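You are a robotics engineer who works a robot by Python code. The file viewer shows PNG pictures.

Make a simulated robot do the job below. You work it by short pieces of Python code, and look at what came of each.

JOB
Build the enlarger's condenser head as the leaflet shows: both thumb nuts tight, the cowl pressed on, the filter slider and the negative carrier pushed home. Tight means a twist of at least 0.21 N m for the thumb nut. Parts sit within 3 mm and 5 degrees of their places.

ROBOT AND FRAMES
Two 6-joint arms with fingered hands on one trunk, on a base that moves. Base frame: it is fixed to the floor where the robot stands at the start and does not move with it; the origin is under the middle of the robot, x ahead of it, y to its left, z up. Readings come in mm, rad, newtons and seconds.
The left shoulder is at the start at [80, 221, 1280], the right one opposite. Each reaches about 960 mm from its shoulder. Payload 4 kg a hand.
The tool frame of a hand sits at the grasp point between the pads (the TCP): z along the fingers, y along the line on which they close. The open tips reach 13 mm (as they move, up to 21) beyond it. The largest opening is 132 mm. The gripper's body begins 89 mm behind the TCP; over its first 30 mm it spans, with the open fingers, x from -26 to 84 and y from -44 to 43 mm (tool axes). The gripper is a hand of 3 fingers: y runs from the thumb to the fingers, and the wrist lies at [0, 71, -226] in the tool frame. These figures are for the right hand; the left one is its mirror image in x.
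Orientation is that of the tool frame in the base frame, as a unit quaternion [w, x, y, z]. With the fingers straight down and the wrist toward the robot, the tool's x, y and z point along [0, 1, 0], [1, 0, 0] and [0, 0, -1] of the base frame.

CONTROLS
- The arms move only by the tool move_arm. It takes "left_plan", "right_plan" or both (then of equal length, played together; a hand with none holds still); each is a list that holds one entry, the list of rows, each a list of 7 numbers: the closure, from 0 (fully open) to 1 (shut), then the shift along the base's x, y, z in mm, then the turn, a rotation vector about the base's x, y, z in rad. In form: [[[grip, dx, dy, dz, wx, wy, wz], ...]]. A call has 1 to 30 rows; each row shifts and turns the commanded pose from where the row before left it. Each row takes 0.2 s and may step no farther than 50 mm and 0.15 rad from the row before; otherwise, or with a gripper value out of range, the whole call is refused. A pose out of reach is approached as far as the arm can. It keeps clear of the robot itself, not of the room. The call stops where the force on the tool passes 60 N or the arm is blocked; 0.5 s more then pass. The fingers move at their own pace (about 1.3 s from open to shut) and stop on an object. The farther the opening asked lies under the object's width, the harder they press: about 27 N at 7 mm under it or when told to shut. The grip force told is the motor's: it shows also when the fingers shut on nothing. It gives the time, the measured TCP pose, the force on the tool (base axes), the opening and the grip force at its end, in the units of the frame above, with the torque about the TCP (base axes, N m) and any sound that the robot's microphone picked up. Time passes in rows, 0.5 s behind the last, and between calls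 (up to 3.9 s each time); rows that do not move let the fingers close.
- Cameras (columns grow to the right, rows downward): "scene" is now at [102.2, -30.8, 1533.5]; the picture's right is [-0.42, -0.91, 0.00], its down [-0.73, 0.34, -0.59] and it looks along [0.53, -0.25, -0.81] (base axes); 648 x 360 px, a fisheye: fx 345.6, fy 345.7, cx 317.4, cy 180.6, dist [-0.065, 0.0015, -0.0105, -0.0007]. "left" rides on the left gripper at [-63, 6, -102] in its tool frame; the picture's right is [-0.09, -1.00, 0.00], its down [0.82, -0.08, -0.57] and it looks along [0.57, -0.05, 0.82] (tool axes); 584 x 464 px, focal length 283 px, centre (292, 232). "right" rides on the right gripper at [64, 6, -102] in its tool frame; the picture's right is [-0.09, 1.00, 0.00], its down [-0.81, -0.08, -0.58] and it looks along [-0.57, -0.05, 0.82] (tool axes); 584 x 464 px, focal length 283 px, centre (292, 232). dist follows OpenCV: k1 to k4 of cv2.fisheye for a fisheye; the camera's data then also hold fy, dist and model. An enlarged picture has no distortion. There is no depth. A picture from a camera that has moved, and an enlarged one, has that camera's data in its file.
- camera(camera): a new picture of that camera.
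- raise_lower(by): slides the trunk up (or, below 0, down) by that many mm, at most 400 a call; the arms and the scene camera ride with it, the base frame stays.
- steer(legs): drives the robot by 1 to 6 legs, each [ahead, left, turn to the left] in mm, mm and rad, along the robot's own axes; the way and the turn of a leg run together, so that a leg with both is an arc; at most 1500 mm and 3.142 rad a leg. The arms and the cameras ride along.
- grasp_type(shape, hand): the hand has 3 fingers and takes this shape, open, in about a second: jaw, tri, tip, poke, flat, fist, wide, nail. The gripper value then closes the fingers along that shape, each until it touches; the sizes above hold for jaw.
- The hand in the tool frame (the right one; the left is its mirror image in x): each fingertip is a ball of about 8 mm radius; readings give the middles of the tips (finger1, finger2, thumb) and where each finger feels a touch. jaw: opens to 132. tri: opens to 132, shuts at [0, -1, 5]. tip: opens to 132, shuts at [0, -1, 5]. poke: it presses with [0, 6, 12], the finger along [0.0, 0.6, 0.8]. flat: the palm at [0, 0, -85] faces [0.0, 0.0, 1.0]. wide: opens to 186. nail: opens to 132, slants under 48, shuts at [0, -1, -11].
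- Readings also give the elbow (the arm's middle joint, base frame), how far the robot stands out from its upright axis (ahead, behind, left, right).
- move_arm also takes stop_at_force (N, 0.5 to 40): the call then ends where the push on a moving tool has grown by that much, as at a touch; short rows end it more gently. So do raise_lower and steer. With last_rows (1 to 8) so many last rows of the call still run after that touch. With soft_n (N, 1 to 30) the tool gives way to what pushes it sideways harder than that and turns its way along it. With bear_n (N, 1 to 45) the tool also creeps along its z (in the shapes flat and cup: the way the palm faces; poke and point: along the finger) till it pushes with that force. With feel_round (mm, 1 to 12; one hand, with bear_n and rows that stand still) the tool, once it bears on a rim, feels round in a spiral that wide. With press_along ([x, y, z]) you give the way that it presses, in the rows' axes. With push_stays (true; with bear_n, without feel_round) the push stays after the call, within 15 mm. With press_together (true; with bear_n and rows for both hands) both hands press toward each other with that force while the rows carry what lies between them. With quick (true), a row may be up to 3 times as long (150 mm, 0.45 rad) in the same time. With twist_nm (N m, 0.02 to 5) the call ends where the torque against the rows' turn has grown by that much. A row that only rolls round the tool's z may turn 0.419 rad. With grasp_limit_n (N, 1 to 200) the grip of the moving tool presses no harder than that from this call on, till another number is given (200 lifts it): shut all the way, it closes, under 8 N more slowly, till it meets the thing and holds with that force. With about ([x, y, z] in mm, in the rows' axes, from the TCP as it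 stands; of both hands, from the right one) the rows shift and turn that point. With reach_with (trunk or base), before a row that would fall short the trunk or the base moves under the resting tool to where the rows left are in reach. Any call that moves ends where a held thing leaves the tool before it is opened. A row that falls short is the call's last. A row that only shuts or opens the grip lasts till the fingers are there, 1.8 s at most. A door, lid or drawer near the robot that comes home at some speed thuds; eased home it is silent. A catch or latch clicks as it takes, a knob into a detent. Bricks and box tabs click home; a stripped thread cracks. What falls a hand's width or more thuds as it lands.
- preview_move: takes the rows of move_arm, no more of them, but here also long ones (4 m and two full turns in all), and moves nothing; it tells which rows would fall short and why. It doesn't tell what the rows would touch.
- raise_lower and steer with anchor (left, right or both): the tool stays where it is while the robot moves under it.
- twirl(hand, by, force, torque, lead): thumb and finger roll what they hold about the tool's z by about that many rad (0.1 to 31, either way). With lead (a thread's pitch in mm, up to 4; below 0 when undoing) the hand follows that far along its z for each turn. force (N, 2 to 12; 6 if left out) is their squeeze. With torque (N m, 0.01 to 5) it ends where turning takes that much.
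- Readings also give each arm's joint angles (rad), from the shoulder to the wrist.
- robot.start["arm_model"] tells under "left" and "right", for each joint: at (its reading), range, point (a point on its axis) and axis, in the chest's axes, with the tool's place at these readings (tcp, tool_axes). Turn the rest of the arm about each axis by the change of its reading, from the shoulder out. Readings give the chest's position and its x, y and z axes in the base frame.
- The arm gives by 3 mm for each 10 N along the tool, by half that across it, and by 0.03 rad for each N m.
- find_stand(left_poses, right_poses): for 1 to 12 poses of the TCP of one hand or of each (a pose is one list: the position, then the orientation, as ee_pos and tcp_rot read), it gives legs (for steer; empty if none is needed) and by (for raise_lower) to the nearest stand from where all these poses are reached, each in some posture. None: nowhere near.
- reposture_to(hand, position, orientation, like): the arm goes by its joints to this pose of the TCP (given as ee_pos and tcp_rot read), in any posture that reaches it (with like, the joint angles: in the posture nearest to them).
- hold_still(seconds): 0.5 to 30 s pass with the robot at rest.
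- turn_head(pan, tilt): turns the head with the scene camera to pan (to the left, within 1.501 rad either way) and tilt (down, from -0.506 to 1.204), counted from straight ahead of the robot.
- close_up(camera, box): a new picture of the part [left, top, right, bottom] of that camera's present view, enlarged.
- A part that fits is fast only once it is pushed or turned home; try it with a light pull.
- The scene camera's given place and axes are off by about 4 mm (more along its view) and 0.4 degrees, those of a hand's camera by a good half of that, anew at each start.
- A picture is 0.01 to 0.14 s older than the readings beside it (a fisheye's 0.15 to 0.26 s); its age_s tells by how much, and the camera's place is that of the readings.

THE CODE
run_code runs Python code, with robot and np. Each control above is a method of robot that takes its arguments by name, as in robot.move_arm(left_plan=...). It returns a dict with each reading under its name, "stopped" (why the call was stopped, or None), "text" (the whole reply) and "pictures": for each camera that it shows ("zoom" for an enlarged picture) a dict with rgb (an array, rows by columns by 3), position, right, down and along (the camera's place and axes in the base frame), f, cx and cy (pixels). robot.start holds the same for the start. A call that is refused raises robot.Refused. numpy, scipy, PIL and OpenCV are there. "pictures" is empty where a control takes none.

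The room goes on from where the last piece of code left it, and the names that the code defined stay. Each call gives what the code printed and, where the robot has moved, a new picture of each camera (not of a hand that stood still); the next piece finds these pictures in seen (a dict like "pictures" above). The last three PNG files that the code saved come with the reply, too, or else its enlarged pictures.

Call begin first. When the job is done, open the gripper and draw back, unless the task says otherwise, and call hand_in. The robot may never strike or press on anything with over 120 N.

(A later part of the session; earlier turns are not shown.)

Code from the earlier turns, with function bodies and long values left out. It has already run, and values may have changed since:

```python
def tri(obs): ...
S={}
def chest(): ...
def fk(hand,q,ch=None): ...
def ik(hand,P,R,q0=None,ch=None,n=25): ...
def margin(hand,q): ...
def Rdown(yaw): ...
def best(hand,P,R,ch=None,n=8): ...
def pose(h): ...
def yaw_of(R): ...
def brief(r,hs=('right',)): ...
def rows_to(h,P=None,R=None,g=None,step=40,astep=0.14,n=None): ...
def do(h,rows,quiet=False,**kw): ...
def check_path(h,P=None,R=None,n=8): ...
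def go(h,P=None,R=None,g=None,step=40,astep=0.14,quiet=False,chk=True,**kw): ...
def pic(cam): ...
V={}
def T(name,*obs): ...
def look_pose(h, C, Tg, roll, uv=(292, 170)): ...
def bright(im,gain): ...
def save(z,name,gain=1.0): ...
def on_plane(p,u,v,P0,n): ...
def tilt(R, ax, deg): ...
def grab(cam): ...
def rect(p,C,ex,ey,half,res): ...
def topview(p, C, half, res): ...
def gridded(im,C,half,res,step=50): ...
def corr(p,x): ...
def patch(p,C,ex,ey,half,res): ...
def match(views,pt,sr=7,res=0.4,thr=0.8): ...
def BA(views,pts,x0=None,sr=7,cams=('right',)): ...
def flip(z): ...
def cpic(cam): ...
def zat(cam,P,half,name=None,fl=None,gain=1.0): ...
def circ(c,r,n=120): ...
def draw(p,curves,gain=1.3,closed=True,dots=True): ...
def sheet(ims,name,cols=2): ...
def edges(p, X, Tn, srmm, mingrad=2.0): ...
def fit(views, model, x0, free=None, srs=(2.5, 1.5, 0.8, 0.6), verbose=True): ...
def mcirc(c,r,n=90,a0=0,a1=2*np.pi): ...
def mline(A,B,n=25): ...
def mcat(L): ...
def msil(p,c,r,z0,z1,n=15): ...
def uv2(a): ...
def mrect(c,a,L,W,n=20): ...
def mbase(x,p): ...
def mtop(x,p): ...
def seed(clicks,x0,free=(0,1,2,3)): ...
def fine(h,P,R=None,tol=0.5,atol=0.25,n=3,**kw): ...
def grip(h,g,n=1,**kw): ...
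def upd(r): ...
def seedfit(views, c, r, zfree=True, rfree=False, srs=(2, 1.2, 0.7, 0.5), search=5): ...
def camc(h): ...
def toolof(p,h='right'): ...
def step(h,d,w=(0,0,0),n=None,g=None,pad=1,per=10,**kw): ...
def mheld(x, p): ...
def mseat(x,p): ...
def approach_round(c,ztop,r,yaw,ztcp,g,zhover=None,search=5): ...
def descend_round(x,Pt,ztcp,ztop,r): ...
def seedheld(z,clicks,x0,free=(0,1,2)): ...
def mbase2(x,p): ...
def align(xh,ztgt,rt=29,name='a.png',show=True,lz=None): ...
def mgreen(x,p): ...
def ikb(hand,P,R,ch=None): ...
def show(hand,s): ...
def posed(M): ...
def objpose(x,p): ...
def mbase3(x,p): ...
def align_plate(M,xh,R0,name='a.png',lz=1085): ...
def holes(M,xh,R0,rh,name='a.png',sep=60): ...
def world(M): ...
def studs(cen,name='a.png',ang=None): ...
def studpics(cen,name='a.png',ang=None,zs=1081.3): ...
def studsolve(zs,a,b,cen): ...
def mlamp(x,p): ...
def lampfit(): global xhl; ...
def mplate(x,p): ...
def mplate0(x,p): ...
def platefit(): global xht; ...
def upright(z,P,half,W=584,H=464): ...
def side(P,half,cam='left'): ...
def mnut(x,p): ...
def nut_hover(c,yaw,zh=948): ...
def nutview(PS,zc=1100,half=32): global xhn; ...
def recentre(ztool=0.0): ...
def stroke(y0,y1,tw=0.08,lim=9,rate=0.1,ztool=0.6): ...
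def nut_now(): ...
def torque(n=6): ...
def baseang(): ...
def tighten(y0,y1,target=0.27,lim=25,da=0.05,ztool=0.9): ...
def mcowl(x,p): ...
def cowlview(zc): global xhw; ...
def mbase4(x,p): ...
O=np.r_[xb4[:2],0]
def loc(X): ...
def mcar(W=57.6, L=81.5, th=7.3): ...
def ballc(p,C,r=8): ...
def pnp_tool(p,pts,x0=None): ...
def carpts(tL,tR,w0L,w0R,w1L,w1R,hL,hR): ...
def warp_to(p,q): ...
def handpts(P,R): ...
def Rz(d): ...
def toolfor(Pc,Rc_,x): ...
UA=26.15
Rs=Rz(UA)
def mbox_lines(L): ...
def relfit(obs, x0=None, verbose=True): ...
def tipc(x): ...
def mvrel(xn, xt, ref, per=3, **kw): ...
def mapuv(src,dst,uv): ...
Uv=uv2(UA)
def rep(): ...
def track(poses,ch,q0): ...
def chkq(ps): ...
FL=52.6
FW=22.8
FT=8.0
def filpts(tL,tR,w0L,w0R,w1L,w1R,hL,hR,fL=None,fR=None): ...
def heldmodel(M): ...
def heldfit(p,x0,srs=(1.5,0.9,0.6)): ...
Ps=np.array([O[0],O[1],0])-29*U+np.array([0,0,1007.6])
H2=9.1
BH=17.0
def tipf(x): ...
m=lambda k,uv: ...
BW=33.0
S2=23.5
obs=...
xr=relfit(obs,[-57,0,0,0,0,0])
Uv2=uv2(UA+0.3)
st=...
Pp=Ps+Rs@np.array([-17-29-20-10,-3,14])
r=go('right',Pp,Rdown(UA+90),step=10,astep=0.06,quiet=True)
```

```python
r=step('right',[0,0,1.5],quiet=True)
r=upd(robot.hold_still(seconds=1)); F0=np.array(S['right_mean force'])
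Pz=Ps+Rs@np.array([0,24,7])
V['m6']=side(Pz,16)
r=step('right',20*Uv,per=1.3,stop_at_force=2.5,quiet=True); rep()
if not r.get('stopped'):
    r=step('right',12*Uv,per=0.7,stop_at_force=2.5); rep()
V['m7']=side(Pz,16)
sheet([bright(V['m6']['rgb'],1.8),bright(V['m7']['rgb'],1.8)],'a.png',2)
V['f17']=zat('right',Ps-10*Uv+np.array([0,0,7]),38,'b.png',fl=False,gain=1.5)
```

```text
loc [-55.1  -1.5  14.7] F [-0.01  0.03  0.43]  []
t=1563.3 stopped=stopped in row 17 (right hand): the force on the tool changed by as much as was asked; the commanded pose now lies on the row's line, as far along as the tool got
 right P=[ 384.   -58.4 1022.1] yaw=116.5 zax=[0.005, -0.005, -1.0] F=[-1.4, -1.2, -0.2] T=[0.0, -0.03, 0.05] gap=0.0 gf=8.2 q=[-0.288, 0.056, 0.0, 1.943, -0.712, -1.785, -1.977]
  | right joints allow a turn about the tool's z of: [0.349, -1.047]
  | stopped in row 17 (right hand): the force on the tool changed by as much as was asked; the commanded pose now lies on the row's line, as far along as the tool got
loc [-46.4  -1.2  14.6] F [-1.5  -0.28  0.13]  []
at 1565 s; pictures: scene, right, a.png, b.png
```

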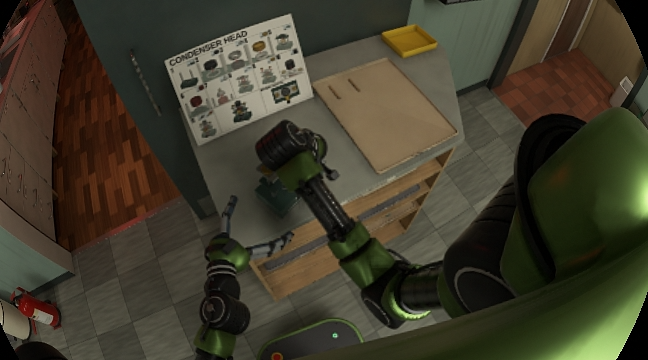

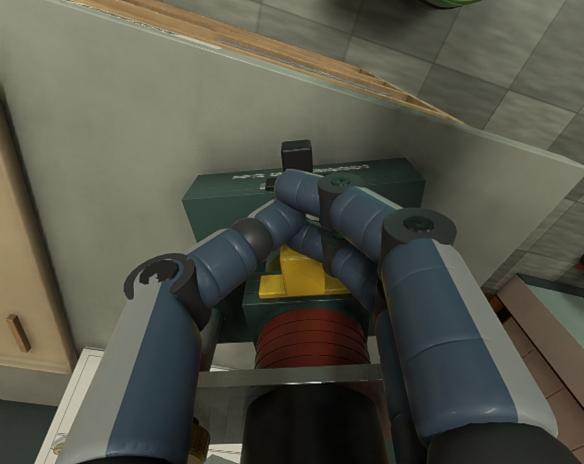

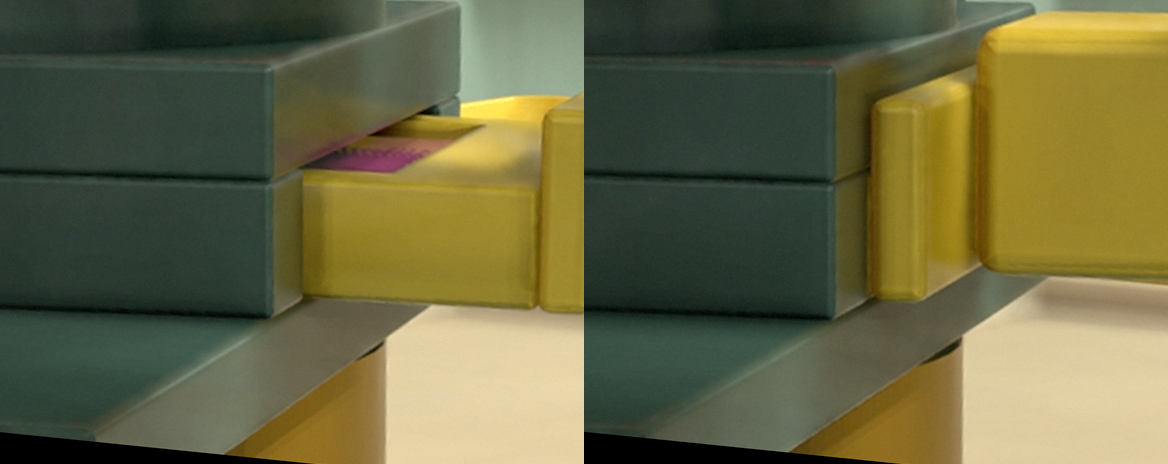

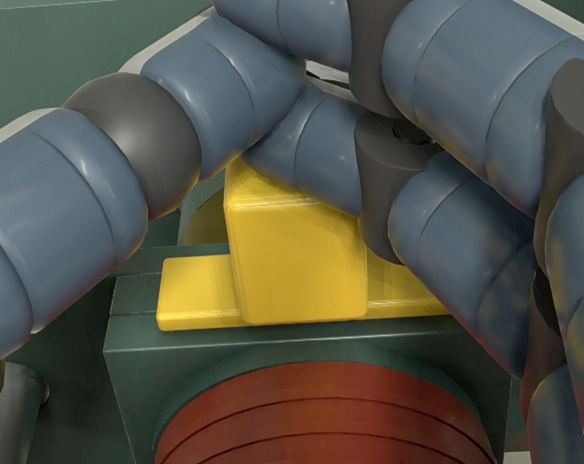

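```python
for k in range(6):
    r=step('right',0.45*Uv,pad=2,quiet=True); print([l for l in r['text'].split('\n') if 'sound' in l or 'heard' in l or 'click' in l]); rep()
    if -((np.array(S['right_mean force'])-F0)@Rs)[0]>3.2: break
r=step('right',-45*Uv,per=5,quiet=True)
V['m8']=side(Pz,16)
V['m9']=side(np.array([O[0],O[1],1020.])-20*Uv,105)
sheet([bright(V['m8']['rgb'],1.8),bright(V['m9']['rgb'],1.5)],'a.png',2)
grip('right',0.0,1,grasp_limit_n=200)
r=go('right',Ps+Rs@np.array([-130,-10,30]),None,step=20,quiet=True)
step('right',[0,0,0],quiet=True)
V['f18']=zat('right',np.array([O[0],O[1],1000.])-30*Uv,105,'b.png',gain=1.5)
```

```text
[]
loc [-46.2  -1.3  14.3] F [-2.94  0.27  0.32] [None, [-14.2, 6.0, 1.1], None] []
[]
loc [-45.9  -1.   14. ] F [-4.22  0.05  0.53] [None, [-14.7, 5.9, 0.2], None] []
 grip 0.0 gap 131.5 gf 0.0 tips [[12.1, 73.1, 5.4], [-11.7, 74.2, 5.9], [-0.3, -74.8, 3.6]] F [-1.2, 0.4, -0.3] P [345.2, -77.6, 1022.8] [] None
at 1577 s; pictures: scene, right, a.png, b.png
```

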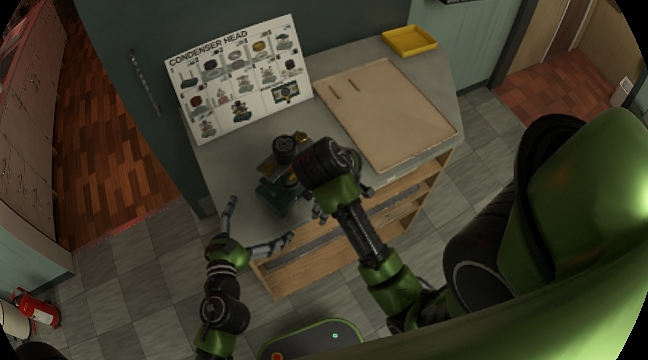

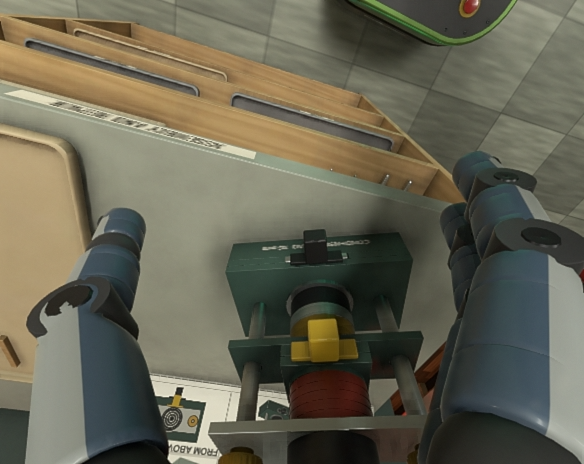

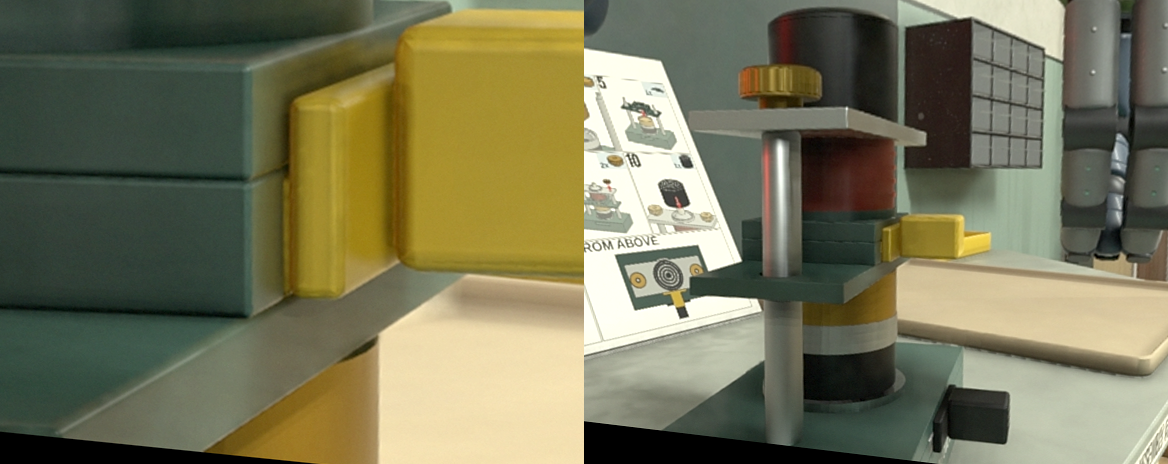

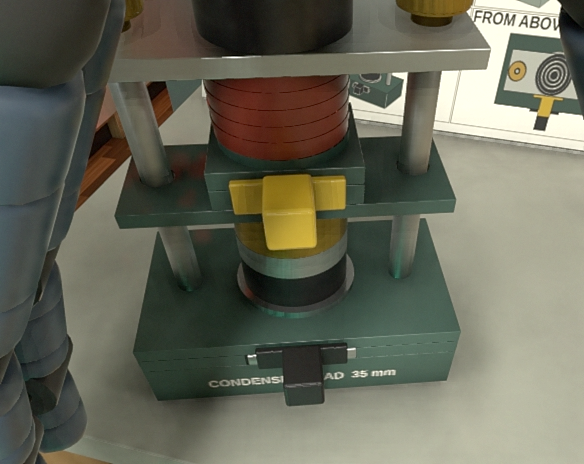

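```python
r=go('right',[290,-200,1060],Rdown(110),step=25,quiet=True)
r=go('right',[330,-380,1080],Rdown(105),step=30,quiet=True)
P,R=pose('left'); r=go('left',P+np.array([-45,45,30]),R,step=25,quiet=True)
r=upd(robot.hold_still(seconds=3)); brief(r,('left','right'))
z=zat('scene',[O[0]-10,O[1],1010],130,'a.png',gain=1.8)
V['m10']=side(np.array([O[0],O[1],1012.])-15*Uv,118); save(V['m10'],'b.png',1.6)
z=zat('scene',[640,-330,906],260,'c.png',gain=1.5)
```

```text
t=1585.3 stopped=None
 left P=[ 266.6  132.2 1099.2] yaw=-145.7 zax=[0.578, -0.732, -0.361] F=[0.2, -0.2, 0.3] T=[0.02, 0.02, 0.0] gap=132.1 gf=0.1 q=[-0.674, -0.714, 0.0, 2.286, -1.216, -0.492, -0.698]
 right P=[ 329.9 -379.6 1081. ] yaw=104.7 zax=[0.004, 0.002, -1.0] F=[0.2, -0.4, 0.4] T=[-0.02, -0.02, 0.0] gap=131.5 gf=0.0 q=[0.559, 0.127, 0.0, 2.04, -0.452, -1.613, -2.538]
at 1585 s; pictures: scene, right, left, a.png, b.png, c.png
```

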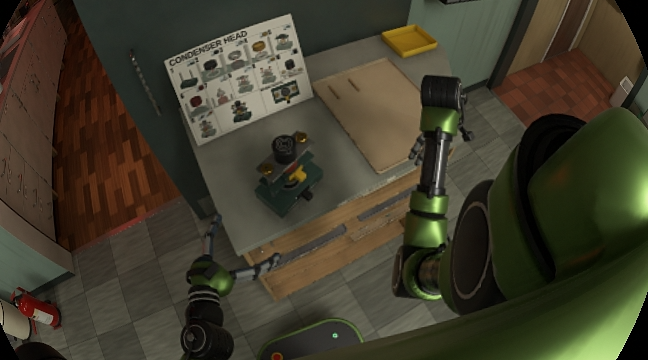

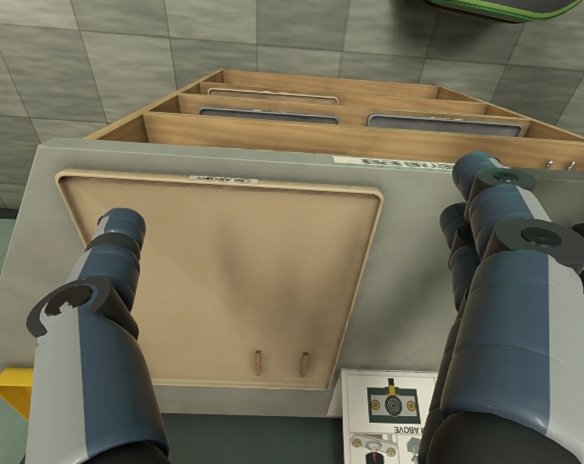

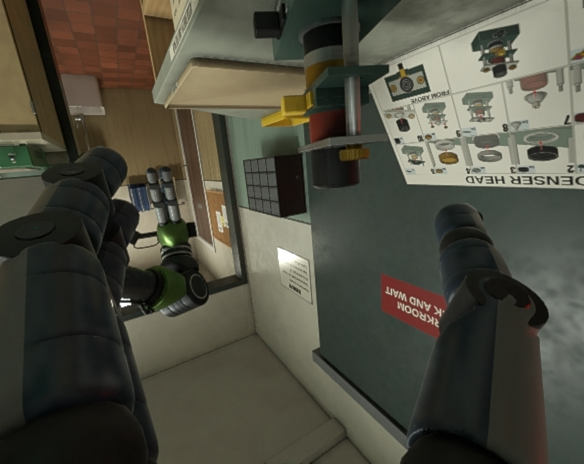

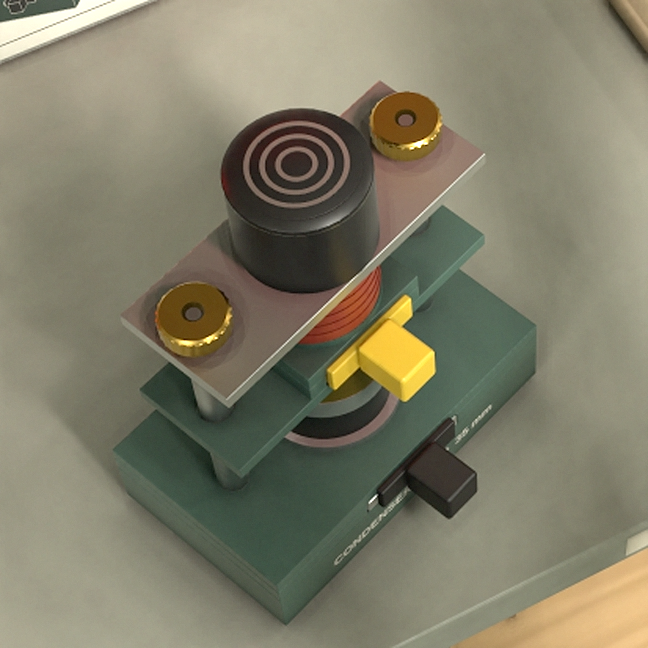

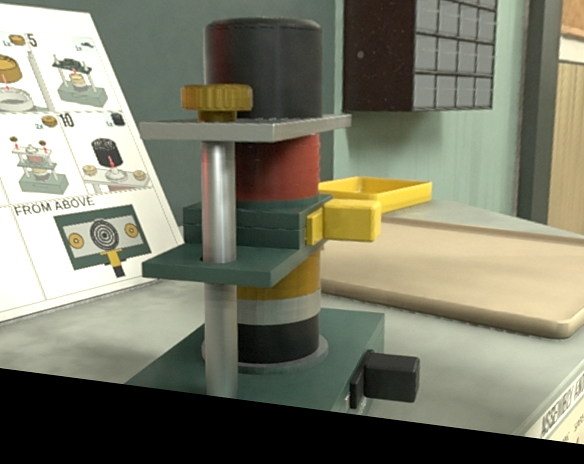

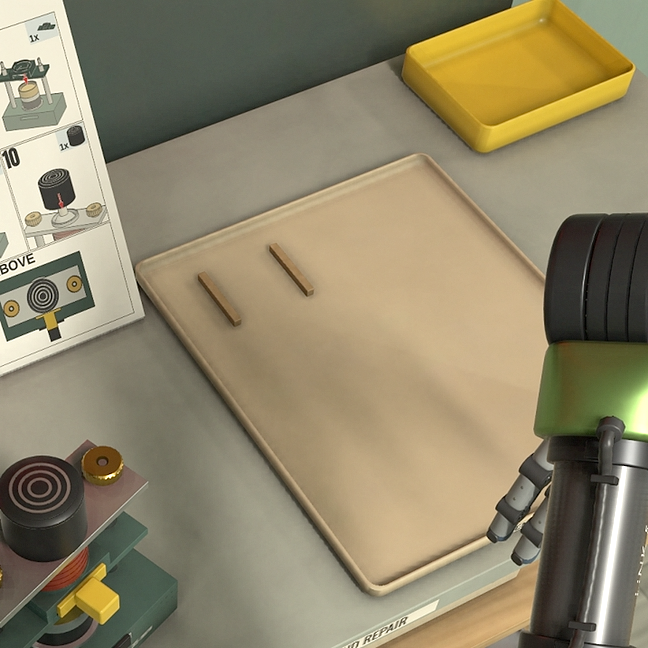

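Request:
hand_in()

```text
Handed in.
```

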